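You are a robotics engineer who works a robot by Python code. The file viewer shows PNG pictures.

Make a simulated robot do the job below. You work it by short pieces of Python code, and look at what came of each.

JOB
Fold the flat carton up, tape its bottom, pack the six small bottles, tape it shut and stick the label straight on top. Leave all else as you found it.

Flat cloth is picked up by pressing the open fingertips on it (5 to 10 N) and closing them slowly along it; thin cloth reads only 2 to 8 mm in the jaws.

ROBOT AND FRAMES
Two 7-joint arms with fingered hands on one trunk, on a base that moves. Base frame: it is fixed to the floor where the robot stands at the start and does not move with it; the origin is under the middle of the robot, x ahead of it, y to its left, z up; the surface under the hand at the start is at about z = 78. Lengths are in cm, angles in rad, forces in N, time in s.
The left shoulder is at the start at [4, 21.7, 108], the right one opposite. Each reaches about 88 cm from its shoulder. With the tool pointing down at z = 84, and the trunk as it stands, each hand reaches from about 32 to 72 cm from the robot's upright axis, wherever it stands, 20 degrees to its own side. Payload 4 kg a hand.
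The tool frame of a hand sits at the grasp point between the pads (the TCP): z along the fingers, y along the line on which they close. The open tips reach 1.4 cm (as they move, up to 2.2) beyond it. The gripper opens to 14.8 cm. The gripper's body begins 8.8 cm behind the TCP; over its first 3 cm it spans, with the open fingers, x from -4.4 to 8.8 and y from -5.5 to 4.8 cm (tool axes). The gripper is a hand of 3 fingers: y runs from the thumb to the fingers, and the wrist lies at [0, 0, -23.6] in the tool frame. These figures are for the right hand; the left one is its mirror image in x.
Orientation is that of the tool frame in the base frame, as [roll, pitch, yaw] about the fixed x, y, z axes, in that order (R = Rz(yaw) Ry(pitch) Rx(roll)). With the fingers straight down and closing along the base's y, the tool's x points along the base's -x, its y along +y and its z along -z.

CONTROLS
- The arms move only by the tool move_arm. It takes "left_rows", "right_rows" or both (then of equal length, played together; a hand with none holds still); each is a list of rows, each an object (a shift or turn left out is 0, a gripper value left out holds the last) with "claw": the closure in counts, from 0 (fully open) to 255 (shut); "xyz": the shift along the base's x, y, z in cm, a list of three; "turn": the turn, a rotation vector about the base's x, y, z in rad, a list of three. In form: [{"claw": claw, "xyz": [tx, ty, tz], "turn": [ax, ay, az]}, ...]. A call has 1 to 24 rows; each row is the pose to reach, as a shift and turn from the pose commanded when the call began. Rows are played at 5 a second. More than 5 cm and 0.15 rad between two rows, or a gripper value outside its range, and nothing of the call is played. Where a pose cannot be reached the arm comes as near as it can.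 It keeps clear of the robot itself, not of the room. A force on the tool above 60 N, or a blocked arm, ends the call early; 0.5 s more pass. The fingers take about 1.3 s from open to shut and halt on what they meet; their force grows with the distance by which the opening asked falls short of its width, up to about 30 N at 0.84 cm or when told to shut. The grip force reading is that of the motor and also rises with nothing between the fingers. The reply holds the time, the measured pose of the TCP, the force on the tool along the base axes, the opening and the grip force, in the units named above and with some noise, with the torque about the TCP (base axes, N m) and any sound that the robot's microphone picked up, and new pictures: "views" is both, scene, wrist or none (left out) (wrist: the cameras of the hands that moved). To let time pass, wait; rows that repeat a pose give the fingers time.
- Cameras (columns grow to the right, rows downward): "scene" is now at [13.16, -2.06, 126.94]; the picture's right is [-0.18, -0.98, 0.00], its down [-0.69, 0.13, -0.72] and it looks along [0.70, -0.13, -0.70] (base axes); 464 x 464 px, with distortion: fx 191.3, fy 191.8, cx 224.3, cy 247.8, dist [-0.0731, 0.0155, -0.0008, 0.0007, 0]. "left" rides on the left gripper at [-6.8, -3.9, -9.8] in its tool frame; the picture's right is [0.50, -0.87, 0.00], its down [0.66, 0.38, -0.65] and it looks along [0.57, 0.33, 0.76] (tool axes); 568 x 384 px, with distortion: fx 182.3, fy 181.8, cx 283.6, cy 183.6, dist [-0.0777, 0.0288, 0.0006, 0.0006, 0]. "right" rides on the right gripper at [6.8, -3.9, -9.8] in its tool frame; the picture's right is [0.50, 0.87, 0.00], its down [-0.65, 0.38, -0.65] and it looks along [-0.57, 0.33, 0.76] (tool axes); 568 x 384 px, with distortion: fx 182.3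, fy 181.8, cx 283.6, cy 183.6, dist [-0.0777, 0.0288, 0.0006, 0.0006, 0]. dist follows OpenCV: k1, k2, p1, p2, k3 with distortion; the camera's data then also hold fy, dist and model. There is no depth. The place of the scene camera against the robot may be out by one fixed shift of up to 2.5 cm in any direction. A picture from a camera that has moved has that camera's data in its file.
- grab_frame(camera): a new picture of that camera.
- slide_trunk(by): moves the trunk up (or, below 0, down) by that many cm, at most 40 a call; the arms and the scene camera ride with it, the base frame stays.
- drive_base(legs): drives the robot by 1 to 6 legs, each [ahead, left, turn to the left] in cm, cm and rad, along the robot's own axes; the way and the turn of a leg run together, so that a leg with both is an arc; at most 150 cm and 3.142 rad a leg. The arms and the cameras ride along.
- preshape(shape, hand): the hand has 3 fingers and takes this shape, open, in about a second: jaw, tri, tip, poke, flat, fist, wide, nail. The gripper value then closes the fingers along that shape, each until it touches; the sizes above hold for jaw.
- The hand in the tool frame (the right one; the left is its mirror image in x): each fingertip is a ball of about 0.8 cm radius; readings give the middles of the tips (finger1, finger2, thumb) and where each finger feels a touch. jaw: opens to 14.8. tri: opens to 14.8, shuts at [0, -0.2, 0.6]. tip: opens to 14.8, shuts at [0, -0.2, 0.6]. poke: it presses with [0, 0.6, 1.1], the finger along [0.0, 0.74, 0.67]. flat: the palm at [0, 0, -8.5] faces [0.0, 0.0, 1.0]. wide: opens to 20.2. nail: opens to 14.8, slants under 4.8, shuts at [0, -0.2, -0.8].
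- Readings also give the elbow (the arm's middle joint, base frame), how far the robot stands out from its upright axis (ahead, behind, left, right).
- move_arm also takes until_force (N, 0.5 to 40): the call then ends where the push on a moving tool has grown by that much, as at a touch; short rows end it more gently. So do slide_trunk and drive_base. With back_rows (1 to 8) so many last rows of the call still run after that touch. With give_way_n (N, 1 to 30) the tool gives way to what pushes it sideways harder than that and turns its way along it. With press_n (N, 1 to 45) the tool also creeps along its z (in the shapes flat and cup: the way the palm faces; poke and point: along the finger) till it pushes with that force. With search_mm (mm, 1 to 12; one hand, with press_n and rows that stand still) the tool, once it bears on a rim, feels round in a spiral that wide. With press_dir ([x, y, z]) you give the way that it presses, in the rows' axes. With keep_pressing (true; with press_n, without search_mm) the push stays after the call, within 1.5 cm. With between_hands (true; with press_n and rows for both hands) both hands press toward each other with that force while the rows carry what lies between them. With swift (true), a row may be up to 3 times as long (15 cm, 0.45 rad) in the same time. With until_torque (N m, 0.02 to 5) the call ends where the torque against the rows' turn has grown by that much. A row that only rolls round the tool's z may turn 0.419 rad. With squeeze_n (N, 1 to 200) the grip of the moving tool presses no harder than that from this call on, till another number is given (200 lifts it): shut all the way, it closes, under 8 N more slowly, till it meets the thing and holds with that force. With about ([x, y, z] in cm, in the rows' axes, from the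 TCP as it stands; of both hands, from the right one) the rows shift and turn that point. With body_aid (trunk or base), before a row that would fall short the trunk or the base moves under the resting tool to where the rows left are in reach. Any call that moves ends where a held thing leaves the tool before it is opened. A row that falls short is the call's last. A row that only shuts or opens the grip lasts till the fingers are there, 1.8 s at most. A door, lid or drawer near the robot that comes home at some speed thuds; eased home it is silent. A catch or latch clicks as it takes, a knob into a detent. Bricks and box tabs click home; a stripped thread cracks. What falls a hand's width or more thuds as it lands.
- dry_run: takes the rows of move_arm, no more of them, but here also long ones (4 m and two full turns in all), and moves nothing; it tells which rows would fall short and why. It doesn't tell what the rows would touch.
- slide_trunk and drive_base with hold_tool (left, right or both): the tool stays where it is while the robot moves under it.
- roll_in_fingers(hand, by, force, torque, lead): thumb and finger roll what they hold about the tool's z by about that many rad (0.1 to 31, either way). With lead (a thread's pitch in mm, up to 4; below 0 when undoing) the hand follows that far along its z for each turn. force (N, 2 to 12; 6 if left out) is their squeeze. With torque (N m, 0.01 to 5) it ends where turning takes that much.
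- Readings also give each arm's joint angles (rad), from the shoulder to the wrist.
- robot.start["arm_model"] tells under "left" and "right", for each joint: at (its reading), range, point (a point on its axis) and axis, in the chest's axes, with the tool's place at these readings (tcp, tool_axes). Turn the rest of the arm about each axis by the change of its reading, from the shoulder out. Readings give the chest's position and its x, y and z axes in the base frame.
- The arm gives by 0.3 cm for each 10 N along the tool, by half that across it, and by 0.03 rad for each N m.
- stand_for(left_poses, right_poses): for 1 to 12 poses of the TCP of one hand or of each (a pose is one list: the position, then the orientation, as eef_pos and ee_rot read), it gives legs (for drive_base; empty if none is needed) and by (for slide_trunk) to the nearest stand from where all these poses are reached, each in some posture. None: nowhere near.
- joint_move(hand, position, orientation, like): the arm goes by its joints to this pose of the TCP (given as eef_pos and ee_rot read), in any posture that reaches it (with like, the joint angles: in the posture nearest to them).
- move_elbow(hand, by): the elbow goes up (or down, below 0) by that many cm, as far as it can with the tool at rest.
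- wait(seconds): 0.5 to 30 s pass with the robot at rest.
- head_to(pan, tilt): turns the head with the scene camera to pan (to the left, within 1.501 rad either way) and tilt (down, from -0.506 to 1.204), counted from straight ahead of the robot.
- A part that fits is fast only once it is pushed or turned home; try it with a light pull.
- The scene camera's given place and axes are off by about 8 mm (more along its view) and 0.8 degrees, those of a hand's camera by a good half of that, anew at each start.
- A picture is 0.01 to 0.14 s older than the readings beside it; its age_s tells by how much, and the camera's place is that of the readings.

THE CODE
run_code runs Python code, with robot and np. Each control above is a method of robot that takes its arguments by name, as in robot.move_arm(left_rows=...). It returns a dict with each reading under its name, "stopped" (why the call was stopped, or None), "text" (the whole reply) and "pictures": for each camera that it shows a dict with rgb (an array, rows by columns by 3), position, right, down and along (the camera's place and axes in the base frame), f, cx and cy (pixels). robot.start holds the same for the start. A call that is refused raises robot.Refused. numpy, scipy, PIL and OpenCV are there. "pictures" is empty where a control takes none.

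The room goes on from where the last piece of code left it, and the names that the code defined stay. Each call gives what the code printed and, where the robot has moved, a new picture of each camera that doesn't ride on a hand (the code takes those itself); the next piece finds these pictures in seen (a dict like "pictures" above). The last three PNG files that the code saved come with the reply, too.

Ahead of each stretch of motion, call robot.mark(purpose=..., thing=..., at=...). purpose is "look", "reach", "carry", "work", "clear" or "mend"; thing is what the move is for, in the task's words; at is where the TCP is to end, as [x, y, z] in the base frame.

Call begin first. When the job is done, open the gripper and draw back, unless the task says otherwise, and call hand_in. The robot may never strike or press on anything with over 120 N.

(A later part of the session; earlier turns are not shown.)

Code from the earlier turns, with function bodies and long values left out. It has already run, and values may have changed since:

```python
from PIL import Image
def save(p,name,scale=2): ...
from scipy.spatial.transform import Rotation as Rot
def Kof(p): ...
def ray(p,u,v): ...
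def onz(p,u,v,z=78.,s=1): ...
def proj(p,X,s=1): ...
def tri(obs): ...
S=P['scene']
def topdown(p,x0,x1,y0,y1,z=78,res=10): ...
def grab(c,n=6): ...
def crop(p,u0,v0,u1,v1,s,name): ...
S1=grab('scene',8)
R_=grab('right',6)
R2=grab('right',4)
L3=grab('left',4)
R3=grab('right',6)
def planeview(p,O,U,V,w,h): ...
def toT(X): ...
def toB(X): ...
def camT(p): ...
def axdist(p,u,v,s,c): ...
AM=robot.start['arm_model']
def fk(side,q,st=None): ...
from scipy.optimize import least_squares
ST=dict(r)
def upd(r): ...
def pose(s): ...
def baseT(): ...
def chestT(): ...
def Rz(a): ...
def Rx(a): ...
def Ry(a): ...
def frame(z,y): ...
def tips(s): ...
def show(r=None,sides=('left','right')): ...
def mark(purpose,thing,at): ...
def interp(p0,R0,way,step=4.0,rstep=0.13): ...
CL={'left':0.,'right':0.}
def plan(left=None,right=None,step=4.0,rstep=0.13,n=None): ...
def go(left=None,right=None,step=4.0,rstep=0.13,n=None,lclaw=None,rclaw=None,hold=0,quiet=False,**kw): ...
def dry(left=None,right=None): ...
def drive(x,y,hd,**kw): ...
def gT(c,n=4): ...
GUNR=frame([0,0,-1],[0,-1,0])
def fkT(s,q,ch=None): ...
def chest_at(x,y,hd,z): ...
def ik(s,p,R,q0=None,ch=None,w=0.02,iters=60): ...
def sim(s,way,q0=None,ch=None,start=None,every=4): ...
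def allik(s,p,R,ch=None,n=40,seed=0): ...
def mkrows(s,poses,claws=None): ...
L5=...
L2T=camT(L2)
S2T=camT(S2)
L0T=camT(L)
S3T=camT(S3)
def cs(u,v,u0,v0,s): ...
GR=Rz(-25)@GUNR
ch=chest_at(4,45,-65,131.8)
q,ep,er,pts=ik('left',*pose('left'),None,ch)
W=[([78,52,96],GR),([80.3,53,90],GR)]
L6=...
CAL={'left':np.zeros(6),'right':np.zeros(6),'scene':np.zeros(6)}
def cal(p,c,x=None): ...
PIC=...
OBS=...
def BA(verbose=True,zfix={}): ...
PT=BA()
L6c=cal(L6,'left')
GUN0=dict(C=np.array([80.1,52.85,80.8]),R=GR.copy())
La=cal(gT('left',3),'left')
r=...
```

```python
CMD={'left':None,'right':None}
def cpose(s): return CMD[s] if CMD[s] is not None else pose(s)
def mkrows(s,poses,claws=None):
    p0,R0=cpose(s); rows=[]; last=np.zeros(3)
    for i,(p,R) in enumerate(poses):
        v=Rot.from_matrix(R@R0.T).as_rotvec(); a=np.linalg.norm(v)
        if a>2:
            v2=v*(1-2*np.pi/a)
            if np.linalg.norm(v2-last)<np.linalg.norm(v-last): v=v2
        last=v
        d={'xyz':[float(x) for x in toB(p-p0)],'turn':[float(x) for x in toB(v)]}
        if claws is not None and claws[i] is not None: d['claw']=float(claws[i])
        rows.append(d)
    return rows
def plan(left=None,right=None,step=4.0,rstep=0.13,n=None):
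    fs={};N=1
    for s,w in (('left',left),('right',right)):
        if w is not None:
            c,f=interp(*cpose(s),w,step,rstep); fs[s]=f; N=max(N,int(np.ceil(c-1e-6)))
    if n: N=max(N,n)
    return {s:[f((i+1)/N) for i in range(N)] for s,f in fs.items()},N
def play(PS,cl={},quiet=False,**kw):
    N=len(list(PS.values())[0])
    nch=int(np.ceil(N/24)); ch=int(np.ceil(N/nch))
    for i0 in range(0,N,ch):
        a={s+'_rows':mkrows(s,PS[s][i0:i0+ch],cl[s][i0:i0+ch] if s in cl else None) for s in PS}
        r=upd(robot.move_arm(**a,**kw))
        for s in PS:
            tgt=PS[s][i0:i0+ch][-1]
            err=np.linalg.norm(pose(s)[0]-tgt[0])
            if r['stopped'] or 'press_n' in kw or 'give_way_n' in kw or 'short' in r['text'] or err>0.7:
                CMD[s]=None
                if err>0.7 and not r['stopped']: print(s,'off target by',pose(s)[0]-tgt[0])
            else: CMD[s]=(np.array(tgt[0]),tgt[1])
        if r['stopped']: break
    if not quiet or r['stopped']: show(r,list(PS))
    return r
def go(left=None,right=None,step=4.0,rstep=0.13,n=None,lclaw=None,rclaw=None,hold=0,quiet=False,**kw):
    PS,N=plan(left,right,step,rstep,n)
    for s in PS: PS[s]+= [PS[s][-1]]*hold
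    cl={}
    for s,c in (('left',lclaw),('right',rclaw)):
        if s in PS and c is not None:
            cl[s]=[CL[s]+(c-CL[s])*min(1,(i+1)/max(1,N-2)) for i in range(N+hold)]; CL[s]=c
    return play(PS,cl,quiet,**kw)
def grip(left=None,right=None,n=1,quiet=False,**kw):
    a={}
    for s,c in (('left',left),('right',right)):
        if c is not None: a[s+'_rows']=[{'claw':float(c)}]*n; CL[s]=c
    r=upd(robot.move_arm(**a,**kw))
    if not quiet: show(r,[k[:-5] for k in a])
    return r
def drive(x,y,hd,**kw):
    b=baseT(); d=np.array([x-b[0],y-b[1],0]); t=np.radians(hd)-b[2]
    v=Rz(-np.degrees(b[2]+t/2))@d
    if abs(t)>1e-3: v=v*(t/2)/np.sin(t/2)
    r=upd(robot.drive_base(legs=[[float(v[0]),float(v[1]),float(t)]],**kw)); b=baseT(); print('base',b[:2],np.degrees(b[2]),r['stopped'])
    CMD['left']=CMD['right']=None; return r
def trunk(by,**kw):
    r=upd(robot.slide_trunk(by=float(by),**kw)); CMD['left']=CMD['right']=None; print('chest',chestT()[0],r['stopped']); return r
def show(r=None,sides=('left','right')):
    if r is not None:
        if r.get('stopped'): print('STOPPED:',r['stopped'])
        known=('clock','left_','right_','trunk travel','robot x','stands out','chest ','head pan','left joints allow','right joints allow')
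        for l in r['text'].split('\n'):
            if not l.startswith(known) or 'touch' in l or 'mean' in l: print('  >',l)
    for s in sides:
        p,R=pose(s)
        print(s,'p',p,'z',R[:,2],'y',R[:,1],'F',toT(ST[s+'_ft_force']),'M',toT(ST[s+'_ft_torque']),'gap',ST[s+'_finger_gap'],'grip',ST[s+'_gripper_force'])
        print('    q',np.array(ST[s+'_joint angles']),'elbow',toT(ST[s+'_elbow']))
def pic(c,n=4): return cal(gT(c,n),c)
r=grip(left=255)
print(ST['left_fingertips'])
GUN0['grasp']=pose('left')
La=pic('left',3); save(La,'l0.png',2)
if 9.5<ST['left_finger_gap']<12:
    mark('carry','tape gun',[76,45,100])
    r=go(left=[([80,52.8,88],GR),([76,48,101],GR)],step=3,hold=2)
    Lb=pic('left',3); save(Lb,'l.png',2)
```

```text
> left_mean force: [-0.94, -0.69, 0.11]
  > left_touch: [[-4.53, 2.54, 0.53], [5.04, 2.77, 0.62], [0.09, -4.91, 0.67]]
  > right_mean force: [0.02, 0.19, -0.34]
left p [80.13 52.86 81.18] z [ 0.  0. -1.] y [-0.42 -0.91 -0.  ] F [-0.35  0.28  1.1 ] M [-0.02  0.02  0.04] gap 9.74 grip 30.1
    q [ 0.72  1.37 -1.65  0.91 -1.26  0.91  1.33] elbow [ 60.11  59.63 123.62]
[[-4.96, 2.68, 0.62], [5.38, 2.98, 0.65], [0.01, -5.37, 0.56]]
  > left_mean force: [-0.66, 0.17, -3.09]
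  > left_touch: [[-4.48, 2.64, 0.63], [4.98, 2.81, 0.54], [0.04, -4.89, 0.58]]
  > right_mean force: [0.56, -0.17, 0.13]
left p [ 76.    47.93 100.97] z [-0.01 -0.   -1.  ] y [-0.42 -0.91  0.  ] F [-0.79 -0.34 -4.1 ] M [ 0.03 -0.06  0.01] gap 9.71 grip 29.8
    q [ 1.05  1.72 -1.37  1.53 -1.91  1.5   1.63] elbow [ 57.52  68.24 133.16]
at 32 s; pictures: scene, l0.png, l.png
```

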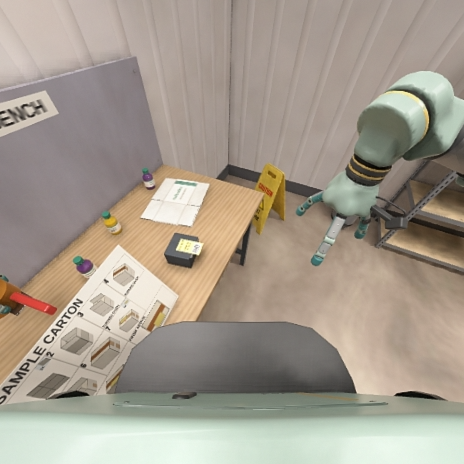

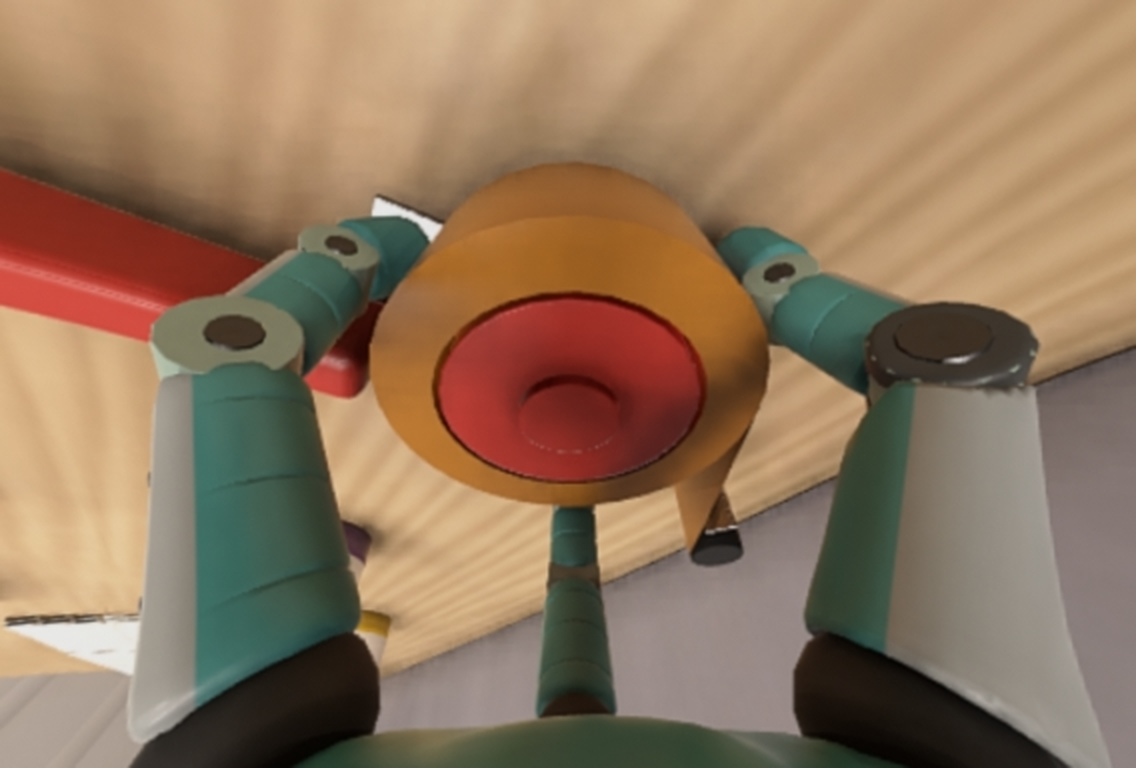

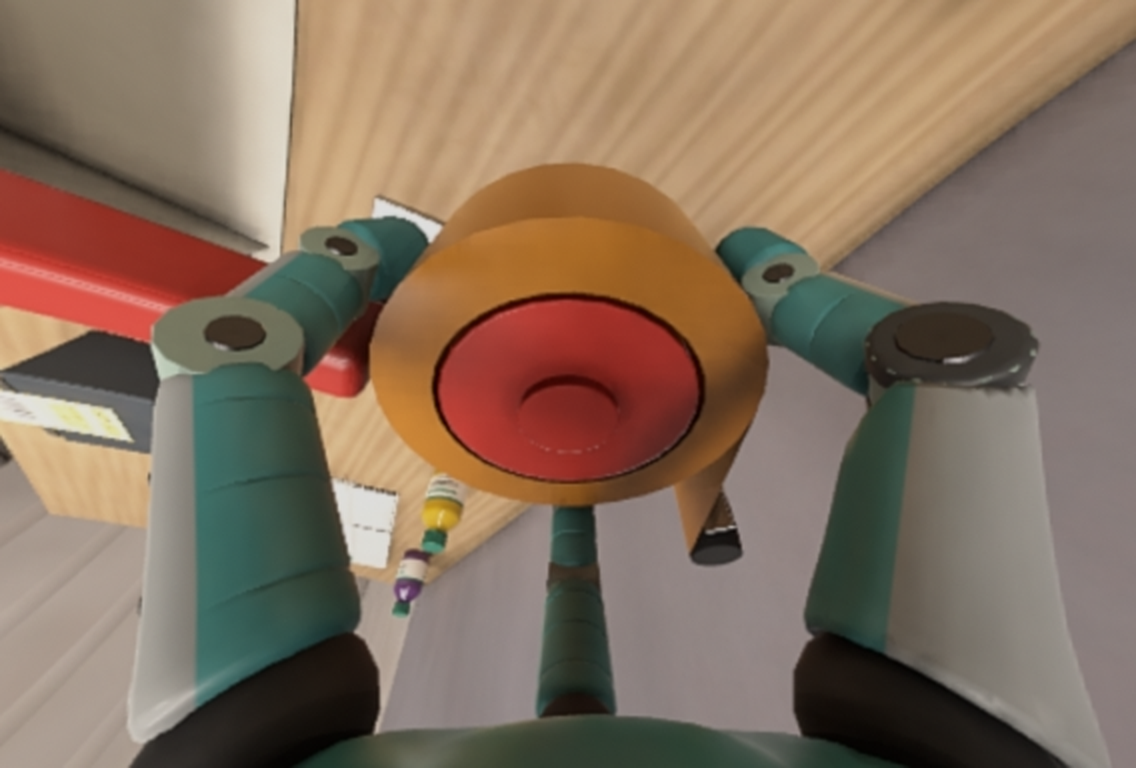

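```python
def tapepose(roller,lam,zdir=-90):
    R0=Rz(zdir+90)@frame([0,-1,0],[1,0,0]); ax=Rz(zdir+90)@np.array([0,1.,0])
    R=Rot.from_rotvec(ax*np.radians(lam)).as_matrix()@R0
    return np.array(roller)-R@np.array([12.15,-1.14,0.4]),R
q0=np.array(ST['left_joint angles'])
for zt in (120,131):
  ch=chest_at(2,-20,0,zt)
  for roller,lam in (([39,-28,94],-50),([50,-28,100],20),([62,-28,94],70)):
    p,R=tapepose(roller,lam); print(zt,lam,p)
    o=[a for a in allik('left',p,R,ch,30) if a[1][1]>5 and a[2]>0.25]
    for q,e,m in sorted(o,key=lambda a:-a[2])[:4]: print('   ',q,e,round(m,2))
```

```text
120 -50 [ 30.43 -27.6  102.68]
120 20 [ 55.23 -27.6  111.03]
    [ 0.81  0.19 -0.46  1.55 -1.72  1.32 -2.47] [33.84  7.42 97.17] 0.53
    [ 0.78  0.14 -0.38  1.55 -1.82  1.42 -2.49] [33.47  5.54 96.34] 0.51
    [ 0.98  0.41 -0.87  1.55 -1.21  0.94 -2.52] [ 35.61  14.02 102.65] 0.48
    [ 1.1   0.48 -1.09  1.55 -0.91  0.79 -2.64] [ 36.5   16.13 106.17] 0.36
120 70 [ 73.81 -27.6   97.08]
131 -50 [ 30.43 -27.6  102.68]
    [ 0.99  0.66 -1.95  2.1   0.98  0.39  0.31] [ 30.95  21.74 113.47] 0.42
    [ 0.86  0.69 -1.76  2.1   0.66  0.26  0.65] [ 28.26  22.57 110.98] 0.42
    [ 0.79  0.69 -1.67  2.1   0.37  0.21  0.95] [ 26.9   22.78 109.76] 0.42
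    [ 0.79  0.69 -1.67  2.1   0.39  0.22  0.94] [ 26.96  22.77 109.81] 0.42
131 20 [ 55.23 -27.6  111.03]
    [ 1.31  0.47 -1.8   1.38 -2.61 -0.8  -0.06] [ 38.42  15.58 121.72] 0.25
131 70 [ 73.81 -27.6   97.08]
at 32 s; pictures: none, as the robot has not moved
```

```python
def gunR_right(adeg):   # right-hand tool frame for the gun lying with its as-found frame turned by adeg
    return frame([0,0,-1],[np.cos(np.radians(5+adeg)),np.sin(np.radians(5+adeg)),0])
ROLLER_R=gunR_right(0).T@np.array([11.5,-4.1,-0.4]); print(ROLLER_R)
def tapeR(roller,lam,phi,rl=None):
    rl=ROLLER_R if rl is None else rl
    z=np.array([1.,0,0]); R0=frame(z,[0,0,-1]); v=R0@rl; a=np.degrees(np.arctan2(v[1],-v[2]))
    R=Rz(phi)@Rx(-a-lam)@R0
    return np.array(roller)-R@rl,R
qr=np.array([1.587,0.846,-1.279,2.169,-2.22,2.281,2.089])
for phi in (0,30):
  for zt in (128,):
    ch=chest_at(0,-20,0,zt); c=np.array([54,-27,0]); d=Rz(phi)@np.array([0,1,0])
    st=(np.array([37,-42,81.]),gunR_right(90))
    q,ep,er,pts=ik('right',*st,qr,ch); print('pick',q,ep,pts[3])
    W=[([37,-42,98],gunR_right(90)),tapeR(c-d*12+[0,0,94],-50,phi),tapeR(c-d*11+[0,0,100],0,phi),tapeR(c+d*10+[0,0,100],20,phi),tapeR(c+d*12+[0,0,94],70,phi)]
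    print(phi,zt); sim('right',W,q,ch,st,every=5)
```

```text
[-5.09 11.1   0.4 ]
pick [ 0.89  0.82 -1.48  1.99 -2.66  1.66  2.19] 3.5632602583178164e-06 [ 25.02 -66.32 111.32]
0 128
4 [ 37.89 -42.34  98.21] [ 1.26  0.89 -1.43  2.29 -2.54  2.02  2.15] err 0.0 0.00 elb [ 28.06 -68.12 120.95]
9 [ 43.81 -44.61  99.58] [ 1.95  0.54 -2.45  2.42 -2.83  1.58  2.77] err 1.7 0.07 elb [ 34.62 -58.74 138.1 ]
14 [ 49.73 -46.87 100.95] [ 2.15  0.49 -2.45  2.42 -2.83  1.63  2.44] err 9.4 0.44 elb [ 32.67 -57.09 144.54]
19 [ 53.6  -45.68 104.52] [ 1.56  1.31 -1.68  2.21 -2.83  0.82  1.21] err 11.3 0.52 elb [ 16.24 -76.07 127.69]
24 [ 53.6  -37.93 112.21] [ 1.56  1.18 -1.59  2.24 -2.83  0.91  0.56] err 8.7 0.54 elb [ 20.47 -74.24 127.92]
29 [ 53.6  -17.95 111.62] [-0.05 -0.28 -0.22  1.99 -2.83  0.28 -1.45] err 6.0 0.34 elb [  5.23 -30.93  93.07]
34 [ 53.6   -7.68 104.11] [-0.04 -0.28 -0.38  1.69 -2.83 -0.04 -1.87] err 6.8 0.38 elb [  5.47 -30.49  93.22]
37 [53.6  -3.53 98.18] [-0.01 -0.28 -0.43  1.49 -2.83 -0.19 -2.17] err 7.2 0.39 elb [  6.28 -30.37  93.31]
pick [ 0.89  0.82 -1.48  1.99 -2.66  1.66  2.19] 3.5632602583178164e-06 [ 25.02 -66.32 111.32]
30 128
4 [ 38.08 -42.15  98.15] [ 1.25  0.9  -1.41  2.28 -2.51  1.99  2.13] err 0.0 0.00 elb [ 27.79 -68.3  120.73]
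9 [ 46.38 -43.27  99.32] [ 1.8   0.84 -2.24  2.35 -2.82  1.39  2.43] err 0.4 0.02 elb [ 29.71 -67.16 132.46]
14 [ 54.68 -44.39 100.49] [-0.97  2.2   0.56  2.1  -2.66  0.6   2.15] err 7.3 0.31 elb [ 23.97 -70.23 138.93]
19 [ 62.98 -45.51 101.66] [-0.97  1.97  0.59  1.9  -2.66 -0.01  1.72] err 13.1 0.42 elb [ 18.25 -74.56 135.04]
24 [ 61.17 -40.23 108.16] [-0.97  2.01  0.72  2.   -2.77  0.12  1.23] err 10.9 0.41 elb [ 19.47 -73.73 136.17]
29 [ 54.63 -28.89 111.94] [-0.97  2.21  0.89  2.21 -2.77  0.49  0.79] err 10.4 0.46 elb [ 24.37 -69.51 139.99]
34 [ 45.98 -13.9  109.79] [-0.97  2.54  1.03  2.29 -2.77  0.76  0.61] err 14.9 0.56 elb [ 30.7  -60.11 144.75]
39 [ 42.59  -8.04 100.11] [-0.97  2.54  0.96  2.36 -2.77  0.7   0.  ] err 22.8 0.68 elb [ 30.75 -60.2  144.57]
40 [41.92 -6.87 98.18] [-0.97  2.54  0.94  2.36 -2.77  0.67 -0.12] err 24.6 0.70 elb [ 30.76 -60.23 144.52]
at 32 s; pictures: none, as the robot has not moved
```

```python
import time
def follow(s,poses,q,ch):
    rg=np.array(AM[s]['range']); mm=9; E=[]; Q=[]
    for p,R in poses:
        q2,ep,er,pts=ik(s,p,R,q,ch,iters=25)
        if ep>0.3 or er>0.02: return None
        if Q and np.abs(q2-q).max()>0.6: return None
        q=q2; mm=min(mm,np.min(np.minimum(q-rg[:,0],rg[:,1]-q)),abs(q[5])); E.append(pts[3]); Q.append(q)
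    return mm,np.array(E),np.array(Q)
def poses_of(W,step=5,rstep=0.2):
    c,f=interp(W[0][0],W[0][1],W[1:],step,rstep); N=int(np.ceil(c)); return [f(i/N) for i in range(N+1)]
t0=time.time()
c=np.array([52,-27,0])
for phi in (30,60,90):
    d=Rz(phi)@np.array([0,1,0])
    PS=poses_of([tapeR(c-d*12+[0,0,94],-45,phi),tapeR(c-d*11+[0,0,100],0,phi),tapeR(c+d*10+[0,0,100],20,phi),tapeR(c+d*12+[0,0,94],60,phi)])
    for (bx,by,hd) in [(2,-30,0),(2,-45,15),(2,-45,35),(-8,-30,0)]:
      for zt in (118,130):
        ch=chest_at(bx,by,hd,zt); best=[]
        for q,e,m in allik('right',*PS[0],ch,10):
            f=follow('right',PS,q,ch)
            if f and f[1][:,2].min()>90: best.append(f)
        if best:
            f=max(best,key=lambda a:a[0]); print(phi,(bx,by,hd,zt),round(f[0],2),f[2][0],f[2][-1],f[1][0],f[1][-1])
print(time.time()-t0)
```

```text
30 (2, -30, 0, 118) 0.08 [ 0.43  0.64 -0.47  2.05  0.57 -0.59 -2.25] [ 0.79 -0.13 -1.67  2.04 -0.09 -1.9  -2.78] [ 20.9  -72.26  91.88] [ 31.13 -43.95  92.74]
30 (2, -30, 0, 130) 0.25 [ 0.58  0.8  -1.08  1.79  2.    0.42  2.2 ] [ 0.72 -0.08 -1.88  1.75  1.74  1.75 -0.44] [ 22.07 -76.07 108.22] [ 29.21 -45.69 102.53]
30 (2, -45, 15, 118) 0.06 [ 0.56  0.73 -0.83  2.22 -0.04 -1.04 -1.38] [ 1.05 -0.34 -1.76  1.59  0.25 -2.13 -2.33] [ 33.62 -82.53  95.05] [ 35.16 -42.84 101.17]
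30 (2, -45, 15, 130) 0.1 [ 0.22  0.54 -0.62  1.95 -0.44 -0.59 -1.5 ] [ 0.63 -0.3  -1.62  1.3  -0.44 -1.63 -2.55] [ 25.06 -79.14  99.3 ] [ 26.94 -46.36 102.63]
30 (2, -45, 35, 130) 0.08 [-0.25  0.49 -0.02  2.15 -0.37 -0.52 -1.72] [ 0.43 -0.09 -1.22  1.53 -0.66 -1.62 -2.75] [ 23.2  -77.4   98.09] [ 27.26 -46.29  97.77]
30 (-8, -30, 0, 118) 0.22 [ 0.74  0.62 -0.72  1.64  0.58 -0.34 -2.28] [ 0.93 -0.05 -1.57  1.85 -0.1  -1.58 -2.78] [ 18.35 -71.32  97.  ] [ 24.94 -46.67  96.43]
30 (-8, -30, 0, 130) 0.02 [ 0.61  0.54 -0.76  1.38  2.56 -0.02  1.72] [ 0.91 -0.07 -1.87  1.57  1.97  1.54 -0.15] [ 16.28 -68.52 104.87] [ 24.   -46.11 107.35]
60 (2, -30, 0, 130) 0.17 [ 0.65  0.05  0.15  1.02 -2.06  1.42 -1.52] [-0.22  0.14 -0.73  2.15 -2.52  0.53 -2.36] [ 30.25 -53.96 102.9 ] [  0.15 -54.65  94.03]
60 (2, -45, 15, 118) 0.04 [ 0.98  0.74 -1.14  1.6   2.05 -0.04  2.62] [ 1.56 -0.25 -2.3   2.22  1.98  2.25 -0.15] [ 40.99 -80.31 103.24] [ 41.94 -44.95 115.84]
60 (2, -45, 15, 130) 0.14 [ 0.54  0.41 -0.49  1.33  2.07 -0.53  2.29] [ 0.01  0.02 -1.01  1.92 -0.47 -0.48  2.36] [ 33.91 -72.4  102.29] [ 12.64 -62.47  93.56]
60 (2, -45, 35, 130) 0.08 [ 0.12  0.66 -0.08  1.63  2.01 -0.41  2.38] [-0.26 -0.04 -0.63  2.08 -0.43 -0.39  2.08] [ 35.61 -74.9  101.69] [  9.97 -61.69  94.26]
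60 (-8, -30, 0, 118) 0.03 [ 1.35  0.26 -1.72  0.38  0.01  1.12 -1.86] [ 1.14  0.41 -1.81  2.25 -0.34 -1.   -2.71] [ 30.88 -58.24 109.83] [ 27.09 -63.43 103.14]
90 (2, -45, 15, 118) 0.06 [ 1.34  0.14 -1.74  0.25 -0.17  1.44 -1.91] [ 1.12  0.59 -1.88  2.43 -0.56 -0.71 -2.77] [ 46.2  -57.86 109.55] [ 43.32 -74.96 103.49]
90 (2, -45, 35, 130) 0.1 [ 0.74  0.48 -0.2   0.72  2.5  -1.41  2.22] [-0.34  0.41 -0.4   2.26  1.45 -0.51  0.74] [ 46.7  -59.88 107.97] [ 18.32 -76.42  97.1 ]
12.289801836013794
at 32 s; pictures: none, as the robot has not moved
```

```python
t0=time.time()
rs=np.random.RandomState(1); res=[]
def strokeR(c,phi,top):
    d=Rz(phi)@np.array([0,1,0]); c=np.array([c[0],c[1],0.])
    return poses_of([tapeR(c-d*12+[0,0,top-4],-40,phi),tapeR(c-d*11+[0,0,top+1],0,phi),tapeR(c+d*10+[0,0,top+1],20,phi),tapeR(c+d*12+[0,0,top-4],55,phi)],7,0.3)
while time.time()-t0<50:
    c=[rs.uniform(38,68),rs.uniform(-35,20)]; phi=rs.uniform(-20,110); zt=rs.uniform(110,133)
    PS=strokeR(c,phi,96); ch=chest_at(0,0,0,zt)
    for q,e,m in allik('right',*PS[0],ch,4,rs.randint(1e6)):
        if m<0.25 or e[2]<92: continue
        f=follow('right',PS,q,ch)
        if f and f[1][:,2].min()>92: res.append((f[0],c,phi,zt,f))
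res.sort(key=lambda a:-a[0])
for m,c,phi,zt,f in res[:14]: print(round(m,2),np.array(c),round(phi),round(zt),f[2][0],f[2][-1],f[1][0],f[1][-1])
```

```text
0.56 [ 67.92 -25.52] -2 131 [ 0.92  0.99 -1.58  1.32 -0.89 -0.87 -0.05] [ 1.09  0.15 -1.94  1.26  0.   -1.64 -1.93] [ 21.66 -50.59 118.01] [ 35.81 -24.45 113.93]
0.42 [ 64.38 -17.35] -4 127 [ 0.7   1.03 -1.23  1.78 -0.51 -1.02 -0.62] [ 1.05  0.02 -1.75  1.32  0.06 -1.8  -2.11] [ 18.4  -51.43 111.21] [ 35.31 -19.25 108.11]
0.41 [60.94 -9.29] 15 129 [ 1.02  0.93 -1.69  1.59 -0.88 -0.84 -0.21] [ 1.09  0.01 -2.03  1.59  0.06 -1.89 -1.96] [ 24.35 -49.1  116.41] [ 35.61 -19.11 111.2 ]
0.38 [ 58.93 -30.89] -15 128 [ 0.66  1.29 -1.43  1.85 -0.51 -1.28 -0.24] [ 1.01  0.27 -1.73  1.52  0.14 -2.01 -1.99] [ 12.13 -55.9  118.42] [ 34.09 -28.42 108.79]
0.35 [60.94 -9.29] 15 129 [ 0.48  0.81 -0.8   1.59  1.98  0.35  2.18] [ 0.81  0.08 -1.66  1.59  1.89  1.58 -0.18] [ 18.21 -46.58 106.62] [ 30.37 -21.67 103.99]
0.34 [ 57.88 -20.14] 13 130 [ 1.13  1.1  -1.94  1.54 -1.07 -0.95  0.18] [ 1.08  0.26 -2.09  1.86  0.01 -2.02 -1.88] [ 20.59 -52.92 120.81] [ 34.93 -28.34 111.63]
0.2 [ 50.85 -15.1 ] 0 132 [ 0.28  1.12 -1.08  2.   -0.77 -1.15 -0.49] [ 0.64  0.06 -1.61  1.62 -0.29 -1.95 -2.29] [ 10.26 -53.24 114.34] [ 25.75 -20.77 102.33]
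0.17 [ 61.96 -18.65] -16 124 [ 1.38  1.02 -2.19  2.09  0.06 -1.9  -0.1 ] [ 1.42 -0.23 -2.32  1.16  0.91 -2.02 -1.58] [ 24.4  -51.38 118.12] [ 38.24 -11.22 116.72]
0.17 [47.35  1.78] 22 128 [ 0.48  0.88 -1.1   2.04 -0.69 -0.75 -0.94] [ 0.68 -0.14 -1.84  1.72 -0.26 -1.91 -2.4 ] [ 16.77 -48.09 106.18] [ 25.71 -13.46  99.69]
0.15 [56.57  0.36] 27 130 [ 0.49  0.65 -0.78  1.56  1.98  0.15  2.15] [ 0.79 -0.02 -1.82  1.63  1.85  1.59 -0.16] [ 20.07 -41.87 104.71] [ 29.34 -17.96 104.5 ]
0.15 [45.55  3.54] 50 132 [ 0.5   0.59 -0.76  1.47  2.61 -0.39  1.74] [ 0.55  0.24 -1.89  2.02  1.7   1.24 -0.21] [ 20.84 -40.13 105.3 ] [ 21.94 -27.33 100.61]
0.15 [63.74  5.09] 47 126 [ 1.    0.25 -0.83  0.56 -0.71  0.78 -1.82] [ 1.18  0.08 -2.07  1.78 -0.36 -1.32 -2.15] [ 35.17 -28.53 108.72] [ 37.11 -22.04 111.07]
0.14 [47.91  3.36] 15 129 [ 0.21  0.7  -0.81  2.11  2.14  0.81  1.45] [ 0.38 -0.26 -1.47  1.47  1.54  1.52 -0.45] [ 12.1  -43.54 100.55] [17.08 -9.34 96.81]
0.13 [64.39 -0.24] 7 118 [ 0.62  0.64 -0.75  1.9  -0.08 -0.9  -1.52] [ 1.07 -0.27 -1.6   1.25  0.02 -1.68 -2.4 ] [ 23.55 -41.7   94.61] [ 34.12  -9.05 101.71]
at 32 s; pictures: none, as the robot has not moved
```

```python
b=baseT(); hd=np.degrees(b[2])
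tp=np.array([b[0],b[1],111])+Rz(hd)@np.array([42,9,0]); TRp=Rz(-95+35+hd)@GR
W=[([72,42,111],Rz(-12)@GR),(tp,TRp)]
sim('left',W,every=6)
r=dry(left=W)
if 'fall short' not in r['text']:
    mark('carry','tape gun',[34.5,-48.5,81.3])
    r=go(left=W,step=4.5,rstep=0.12)
    if not r['stopped']:
        r=drive(-0.5,-33,-35); show(r)
        S5=pic('scene',4); save(S5,'s.png',3); save(pic('left',2),'l.png',2)
```

```text
5 [ 64.64  36.52 111.  ] [ 1.11  1.58 -1.01  1.95 -2.22  2.05  1.39] err 0.0 0.00 elb [ 59.76  63.89 131.76]
11 [ 48.78  24.7  111.  ] [ 1.27  1.13 -1.07  2.22 -2.39  2.31  1.17] err 0.0 0.00 elb [ 61.93  48.28 127.36]
17 [ 32.93  12.89 111.  ] [ 1.43  0.56 -1.28  2.07 -2.41  2.29  0.87] err 0.0 0.00 elb [ 54.81  28.86 127.72]
18 [ 30.28  10.92 111.  ] [ 1.45  0.47 -1.31  2.01 -2.4   2.27  0.79] err 0.0 0.00 elb [ 52.73  26.26 128.13]
every row is in reach
left fingertips at the last pose, as now bent (base frame): [[28.9, 22.6, 110.5], [21.2, 15.7, 110.4], [30.8, 13.2, 110.4]]
  > left_touch: [[-4.56, 2.56, 0.58], [5.09, 2.84, 0.63], [0.1, -4.87, 0.59]]
left p [ 30.19  10.82 111.11] z [-0.    0.01 -1.  ] y [-0.5   0.86  0.01] F [-0.05  0.22 -3.5 ] M [-0.08 -0.03  0.  ] gap 9.69 grip 29.8
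    q [ 1.49  0.49 -1.35  2.04 -2.33  2.21  0.85] elbow [ 53.21  26.14 129.32]
base [ -0.13 -33.21] -34.8644818337106 None
  > left_touch: [[-4.56, 2.62, 0.56], [4.92, 2.87, 0.57], [0.08, -4.8, 0.61]]
left p [ 39.01 -49.36 111.19] z [-0.  0. -1.] y [-0.87  0.5   0.  ] F [ 0.13 -0.34 -4.5 ] M [-0.01 -0.06 -0.01] gap 9.66 grip 30.0
    q [ 1.49  0.49 -1.35  2.04 -2.33  2.21  0.85] elbow [ 51.15 -24.71 129.28]
right p [ 20.01 -73.44 116.53] z [ 0.  0. -1.] y [0.57 0.82 0.  ] F [0.12 0.08 0.6 ] M [-0.01 -0.01  0.  ] gap 14.79 grip 0.1
    q [ 1.59  0.84 -1.28  2.17 -2.21  2.29  2.09] elbow [ -1.92 -89.36 132.85]
at 42 s; pictures: scene, s.png, l.png
```

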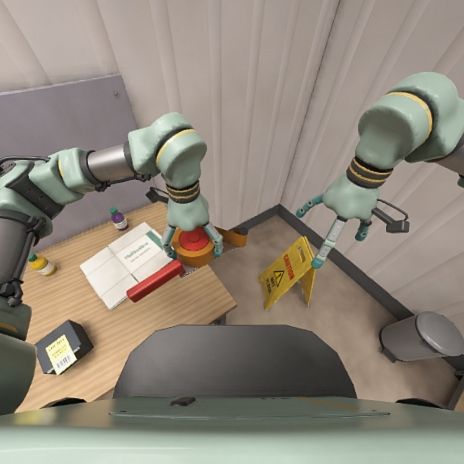

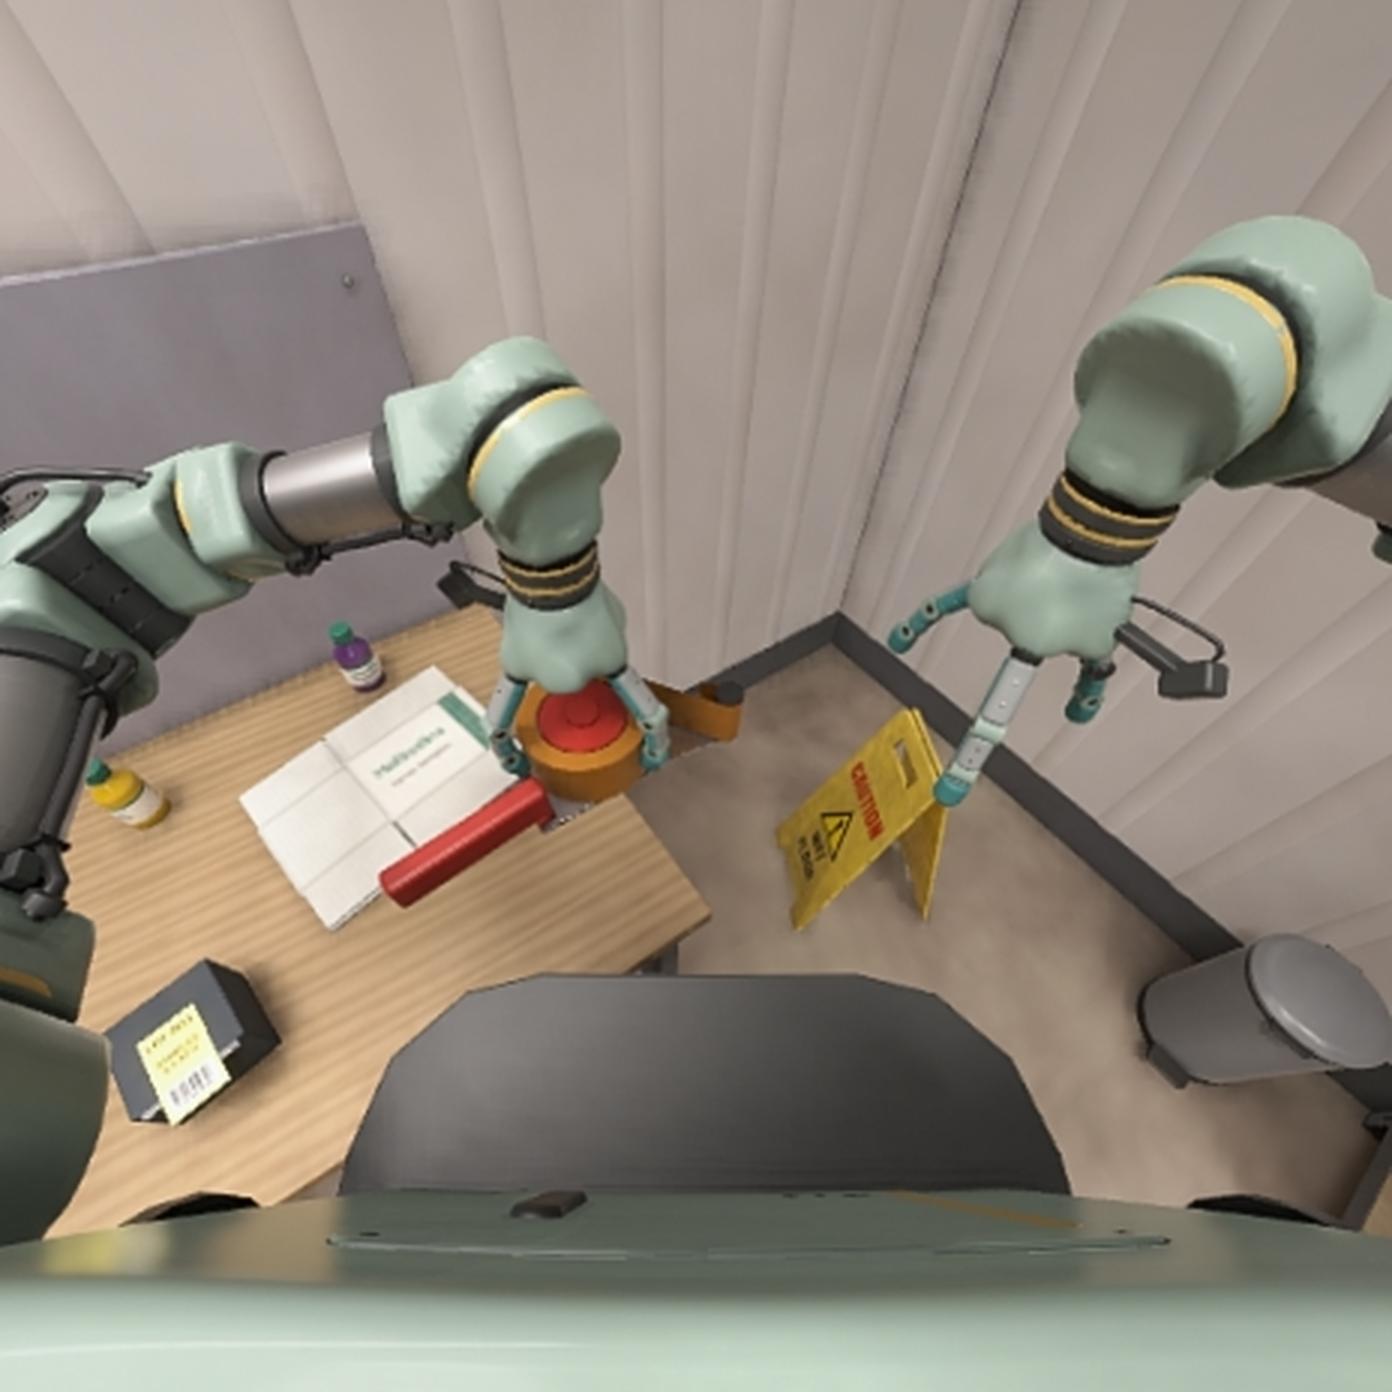

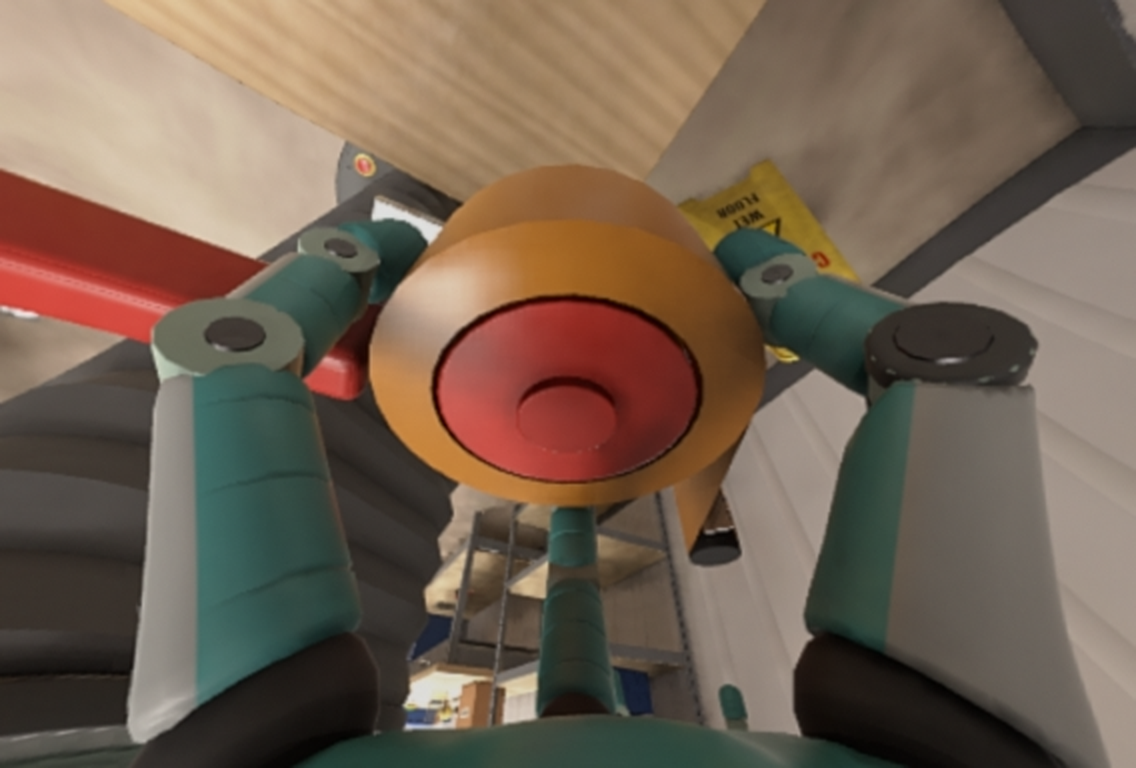

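```python
cn=onz(S5,711,914,78,3); print('corner',cn)
GP=np.array([cn[0]+8.5,cn[1]+8.5,81.2]); GPR=Rz(-93)@GR; print(GP)
mark('carry','tape gun',GP)
r=trunk(-14)
r=go(left=[(GP+[0,0,5],GPR),(GP+[0,0,1.2],GPR)])
r=go(left=[(GP+[0,0,-0.6],GPR)],step=0.5,until_force=3)
save(pic('left',2),'l.png',2)
```

```text
corner [ 27.98 -57.97  78.  ]
[ 36.48 -49.47  81.2 ]
chest [  0.04 -33.65 117.14] None
  > left_touch: [[-4.43, 2.68, 0.54], [5.04, 2.89, 0.62], [0.12, -4.81, 0.62]]
left p [ 36.4  -49.34  82.22] z [-0.    0.01 -1.  ] y [-0.88  0.48  0.  ] F [ 0.08 -0.12 -3.9 ] M [-0.03 -0.04  0.  ] gap 9.67 grip 30.0
    q [ 1.21  0.47 -1.5   2.05 -2.57  2.01  1.  ] elbow [ 49.37 -24.78 105.34]
STOPPED: stopped in row 4 (left hand): the force on the tool changed by as much as was asked; the commanded pose now lies on the row's line, as far along as the tool got
  > left_touch: [[-4.55, 2.72, 0.6], [4.95, 2.93, 0.59], [0.14, -4.8, 0.62]]
  > stopped in row 4 (left hand): the force on the tool changed by as much as was asked; the commanded pose now lies on the row's line, as far along as the tool got
left p [ 36.48 -49.33  81.22] z [-0.    0.01 -1.  ] y [-0.88  0.47  0.  ] F [ 1.06  1.1  -2.2 ] M [-0.1  -0.01  0.02] gap 9.66 grip 30.3
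    q [ 1.19  0.47 -1.51  2.03 -2.58  1.99  1.  ] elbow [ 48.81 -24.42 104.64]
at 47 s; pictures: scene, l.png
```

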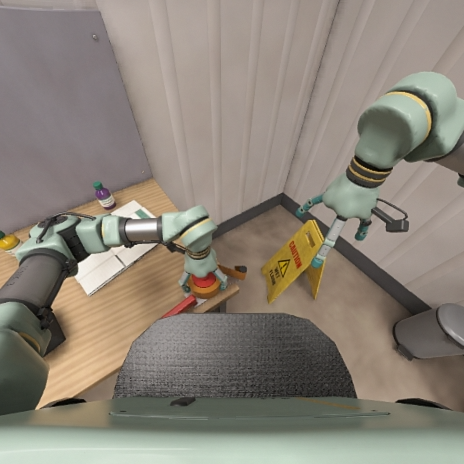

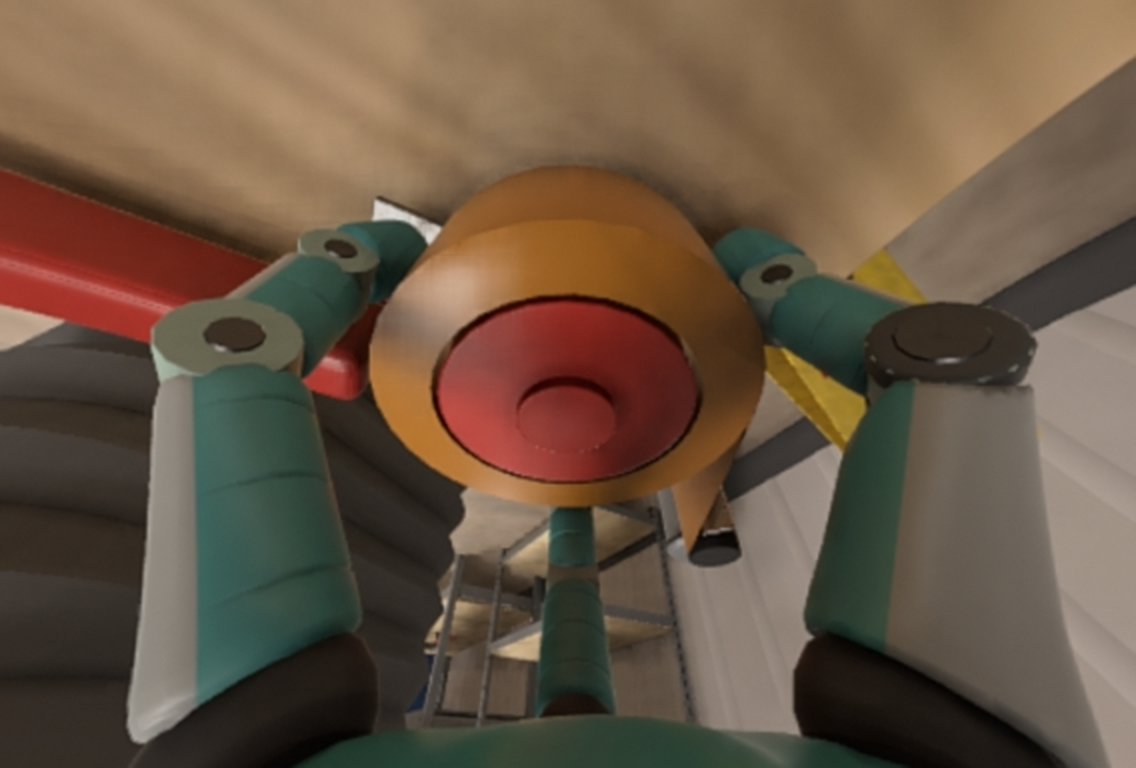

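```python
Lc=pic('left',2); print('edge',onz(Lc,1136,58,78,2),onz(Lc,890,247,78,2))
GUN1=pose('left')
mark('clear','tape gun',GP+[0,0,14])
r=grip(left=20)
r=go(left=[(GP+[0,0,7],GPR),(GP+[3,5,16],Rz(20)@GPR)],quiet=True)
mark('reach','flat carton',[62,-30,90])
r=drive(2,-31,0)
r=upd(robot.head_to(pan=0.0,tilt=0.85)); show(r)
S6=pic('scene',6); save(S6,'s.png',3)
Image.fromarray(topdown(S6,25,95,-60,10,78.5,14)).save('td0.png')
```

```text
edge [ 50.12 -57.56  78.  ] [ 44.79 -57.74  78.  ]
  > left_mean force: [0.24, 0.33, -0.44]
  > right_mean force: [0.21, 0.02, 0.05]
left p [ 36.36 -49.46  81.14] z [-0.    0.01 -1.  ] y [-0.88  0.48  0.01] F [ 1.02 -0.02  0.2 ] M [0.03 0.01 0.01] gap 13.68 grip 0.1
    q [ 1.19  0.47 -1.51  2.03 -2.58  1.99  1.  ] elbow [ 48.55 -24.59 104.74]
base [  1.41 -31.38] 0.7734930234266121 None
left p [ 40.64 -16.98  97.33] z [ 0.01 -0.   -1.  ] y [-0.89 -0.46 -0.01] F [0.18 0.37 0.4 ] M [0.01 0.01 0.04] gap 13.67 grip 0.0
    q [ 1.45  0.62 -1.28  2.19 -2.35  2.27  1.2 ] elbow [ 36.14   9.88 114.22]
right p [ 41.75 -52.29 102.2 ] z [-0.  0. -1.] y [-0.01  1.    0.  ] F [0.02 0.1  0.2 ] M [-0.02 -0.01 -0.03] gap 14.79 grip 0.1
    q [ 1.6   0.84 -1.28  2.16 -2.21  2.29  2.08] elbow [ 32.49 -77.74 118.77]
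at 54 s; pictures: scene, s.png, td0.png
```

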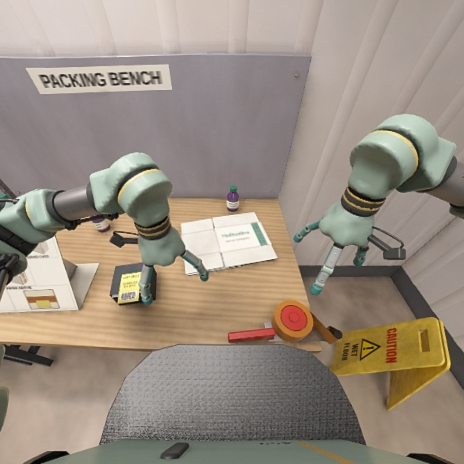

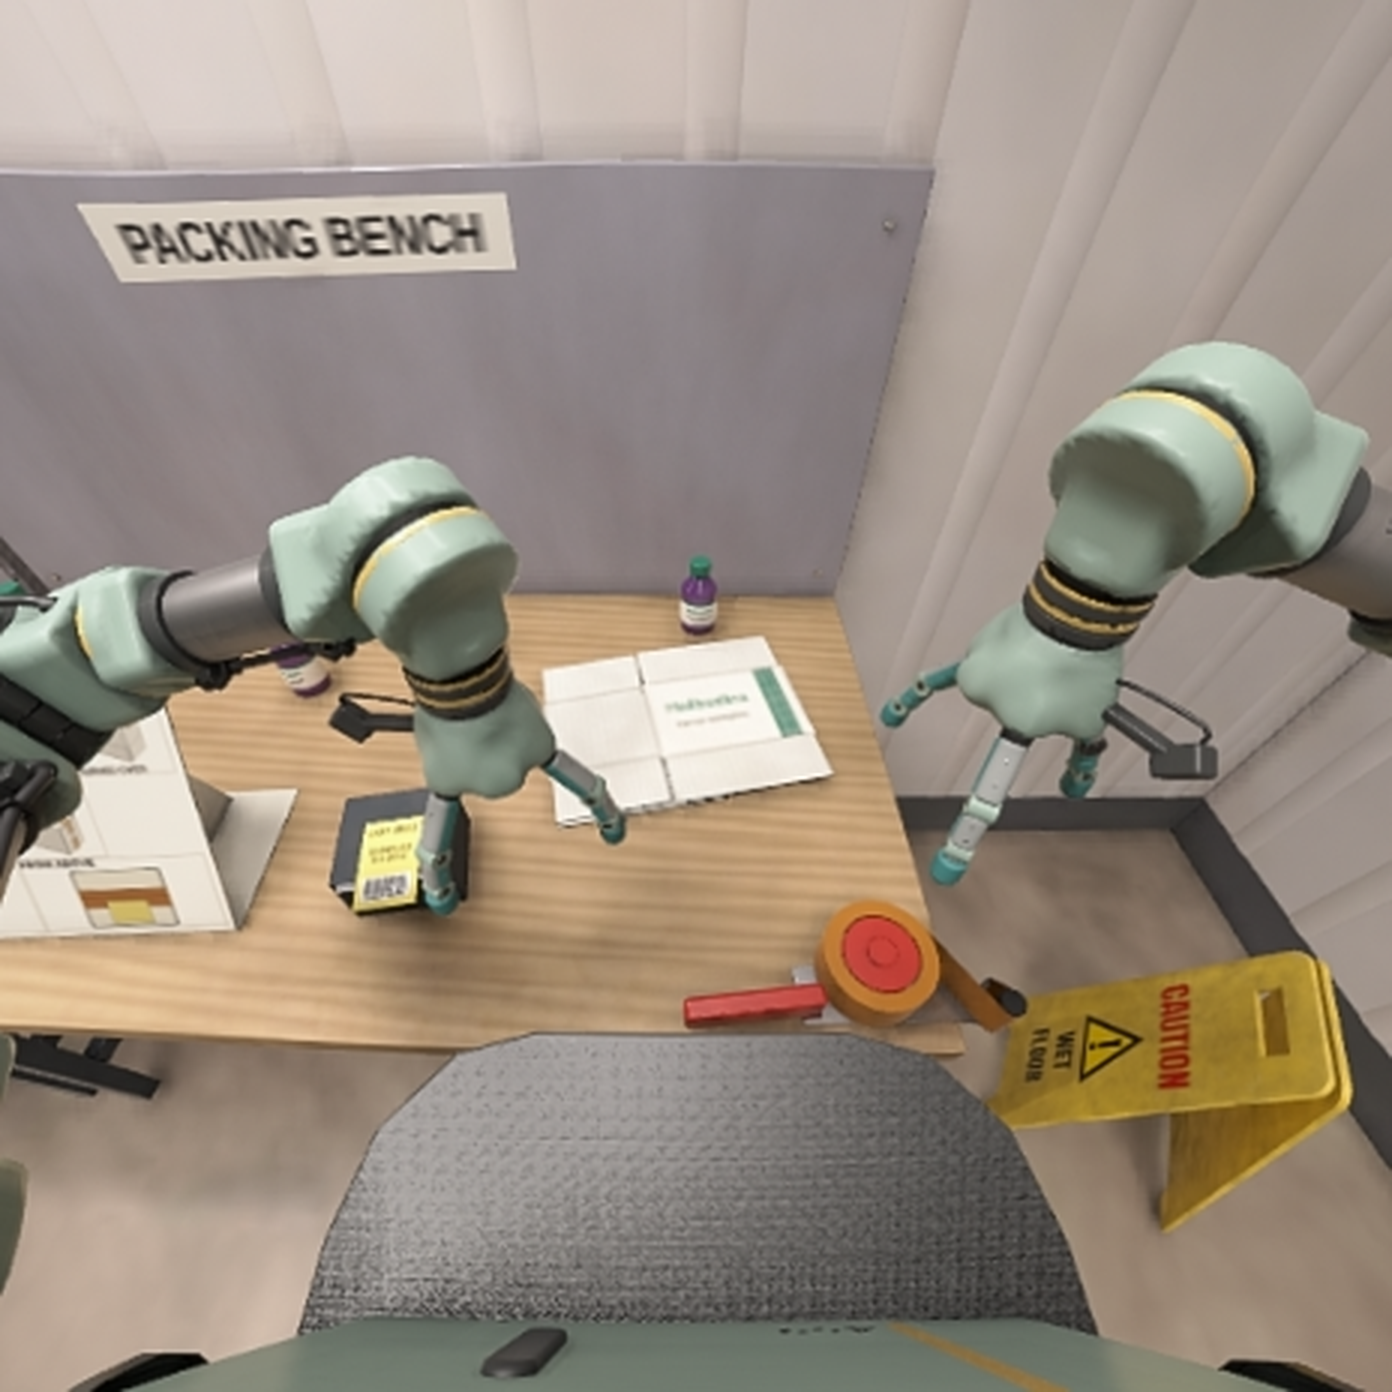

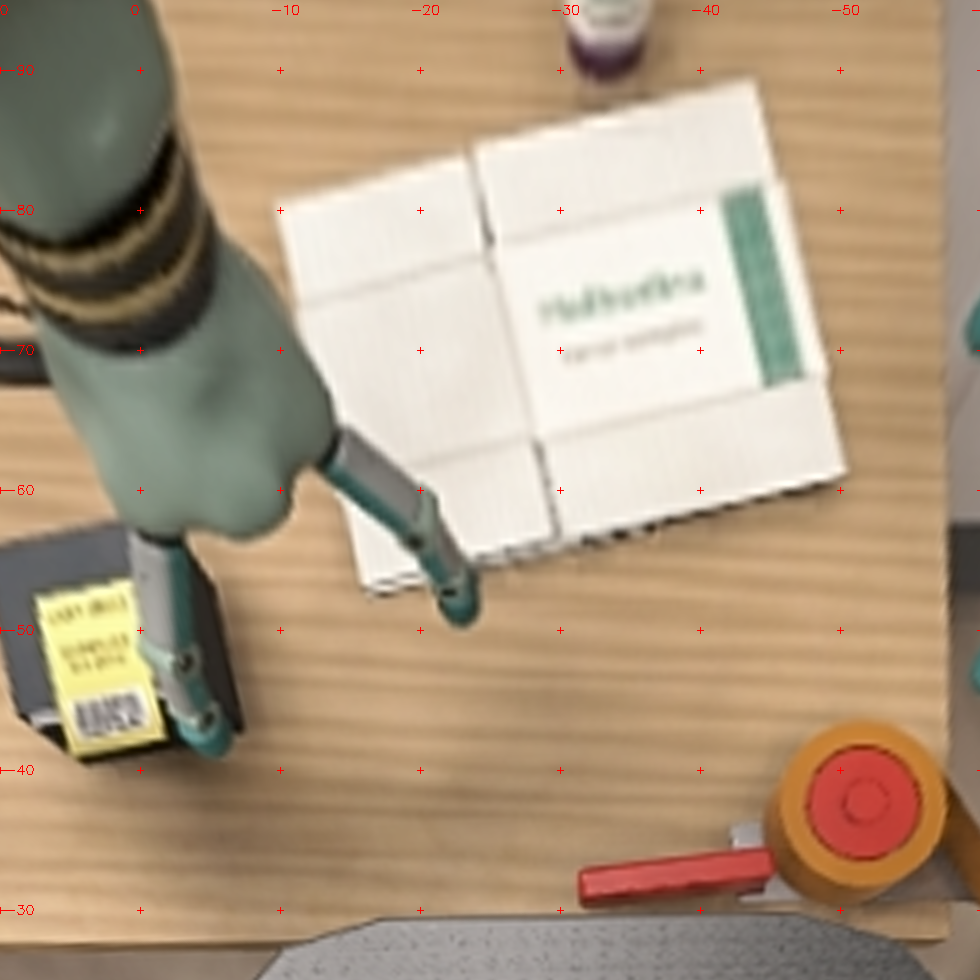

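```python
def claw_for(gap): return float(np.clip(255*(14.8-gap)/14.8,0,255))
mark('reach','flat carton',[63,-24,80])
r=go(left=[([53,-21,88],Rz(5)@GUNR)],lclaw=claw_for(10))
L7=pic('left',6); save(L7,'l.png',3)
Image.fromarray(topdown(L7,48,92,-54,-6,79,24)).save('td0.png')
```

```text
left p [ 53.03 -21.02  88.03] z [-0.01  0.   -1.  ] y [ 0.09 -1.   -0.  ] F [ 0.09 -0.53  0.3 ] M [ 0.03 -0.01 -0.05] gap 9.82 grip 0.0
    q [ 1.3   0.42 -1.33  1.63 -2.53  2.11  2.09] elbow [ 38.74   2.98 108.45]
at 56 s; pictures: scene, l.png, td0.png
```

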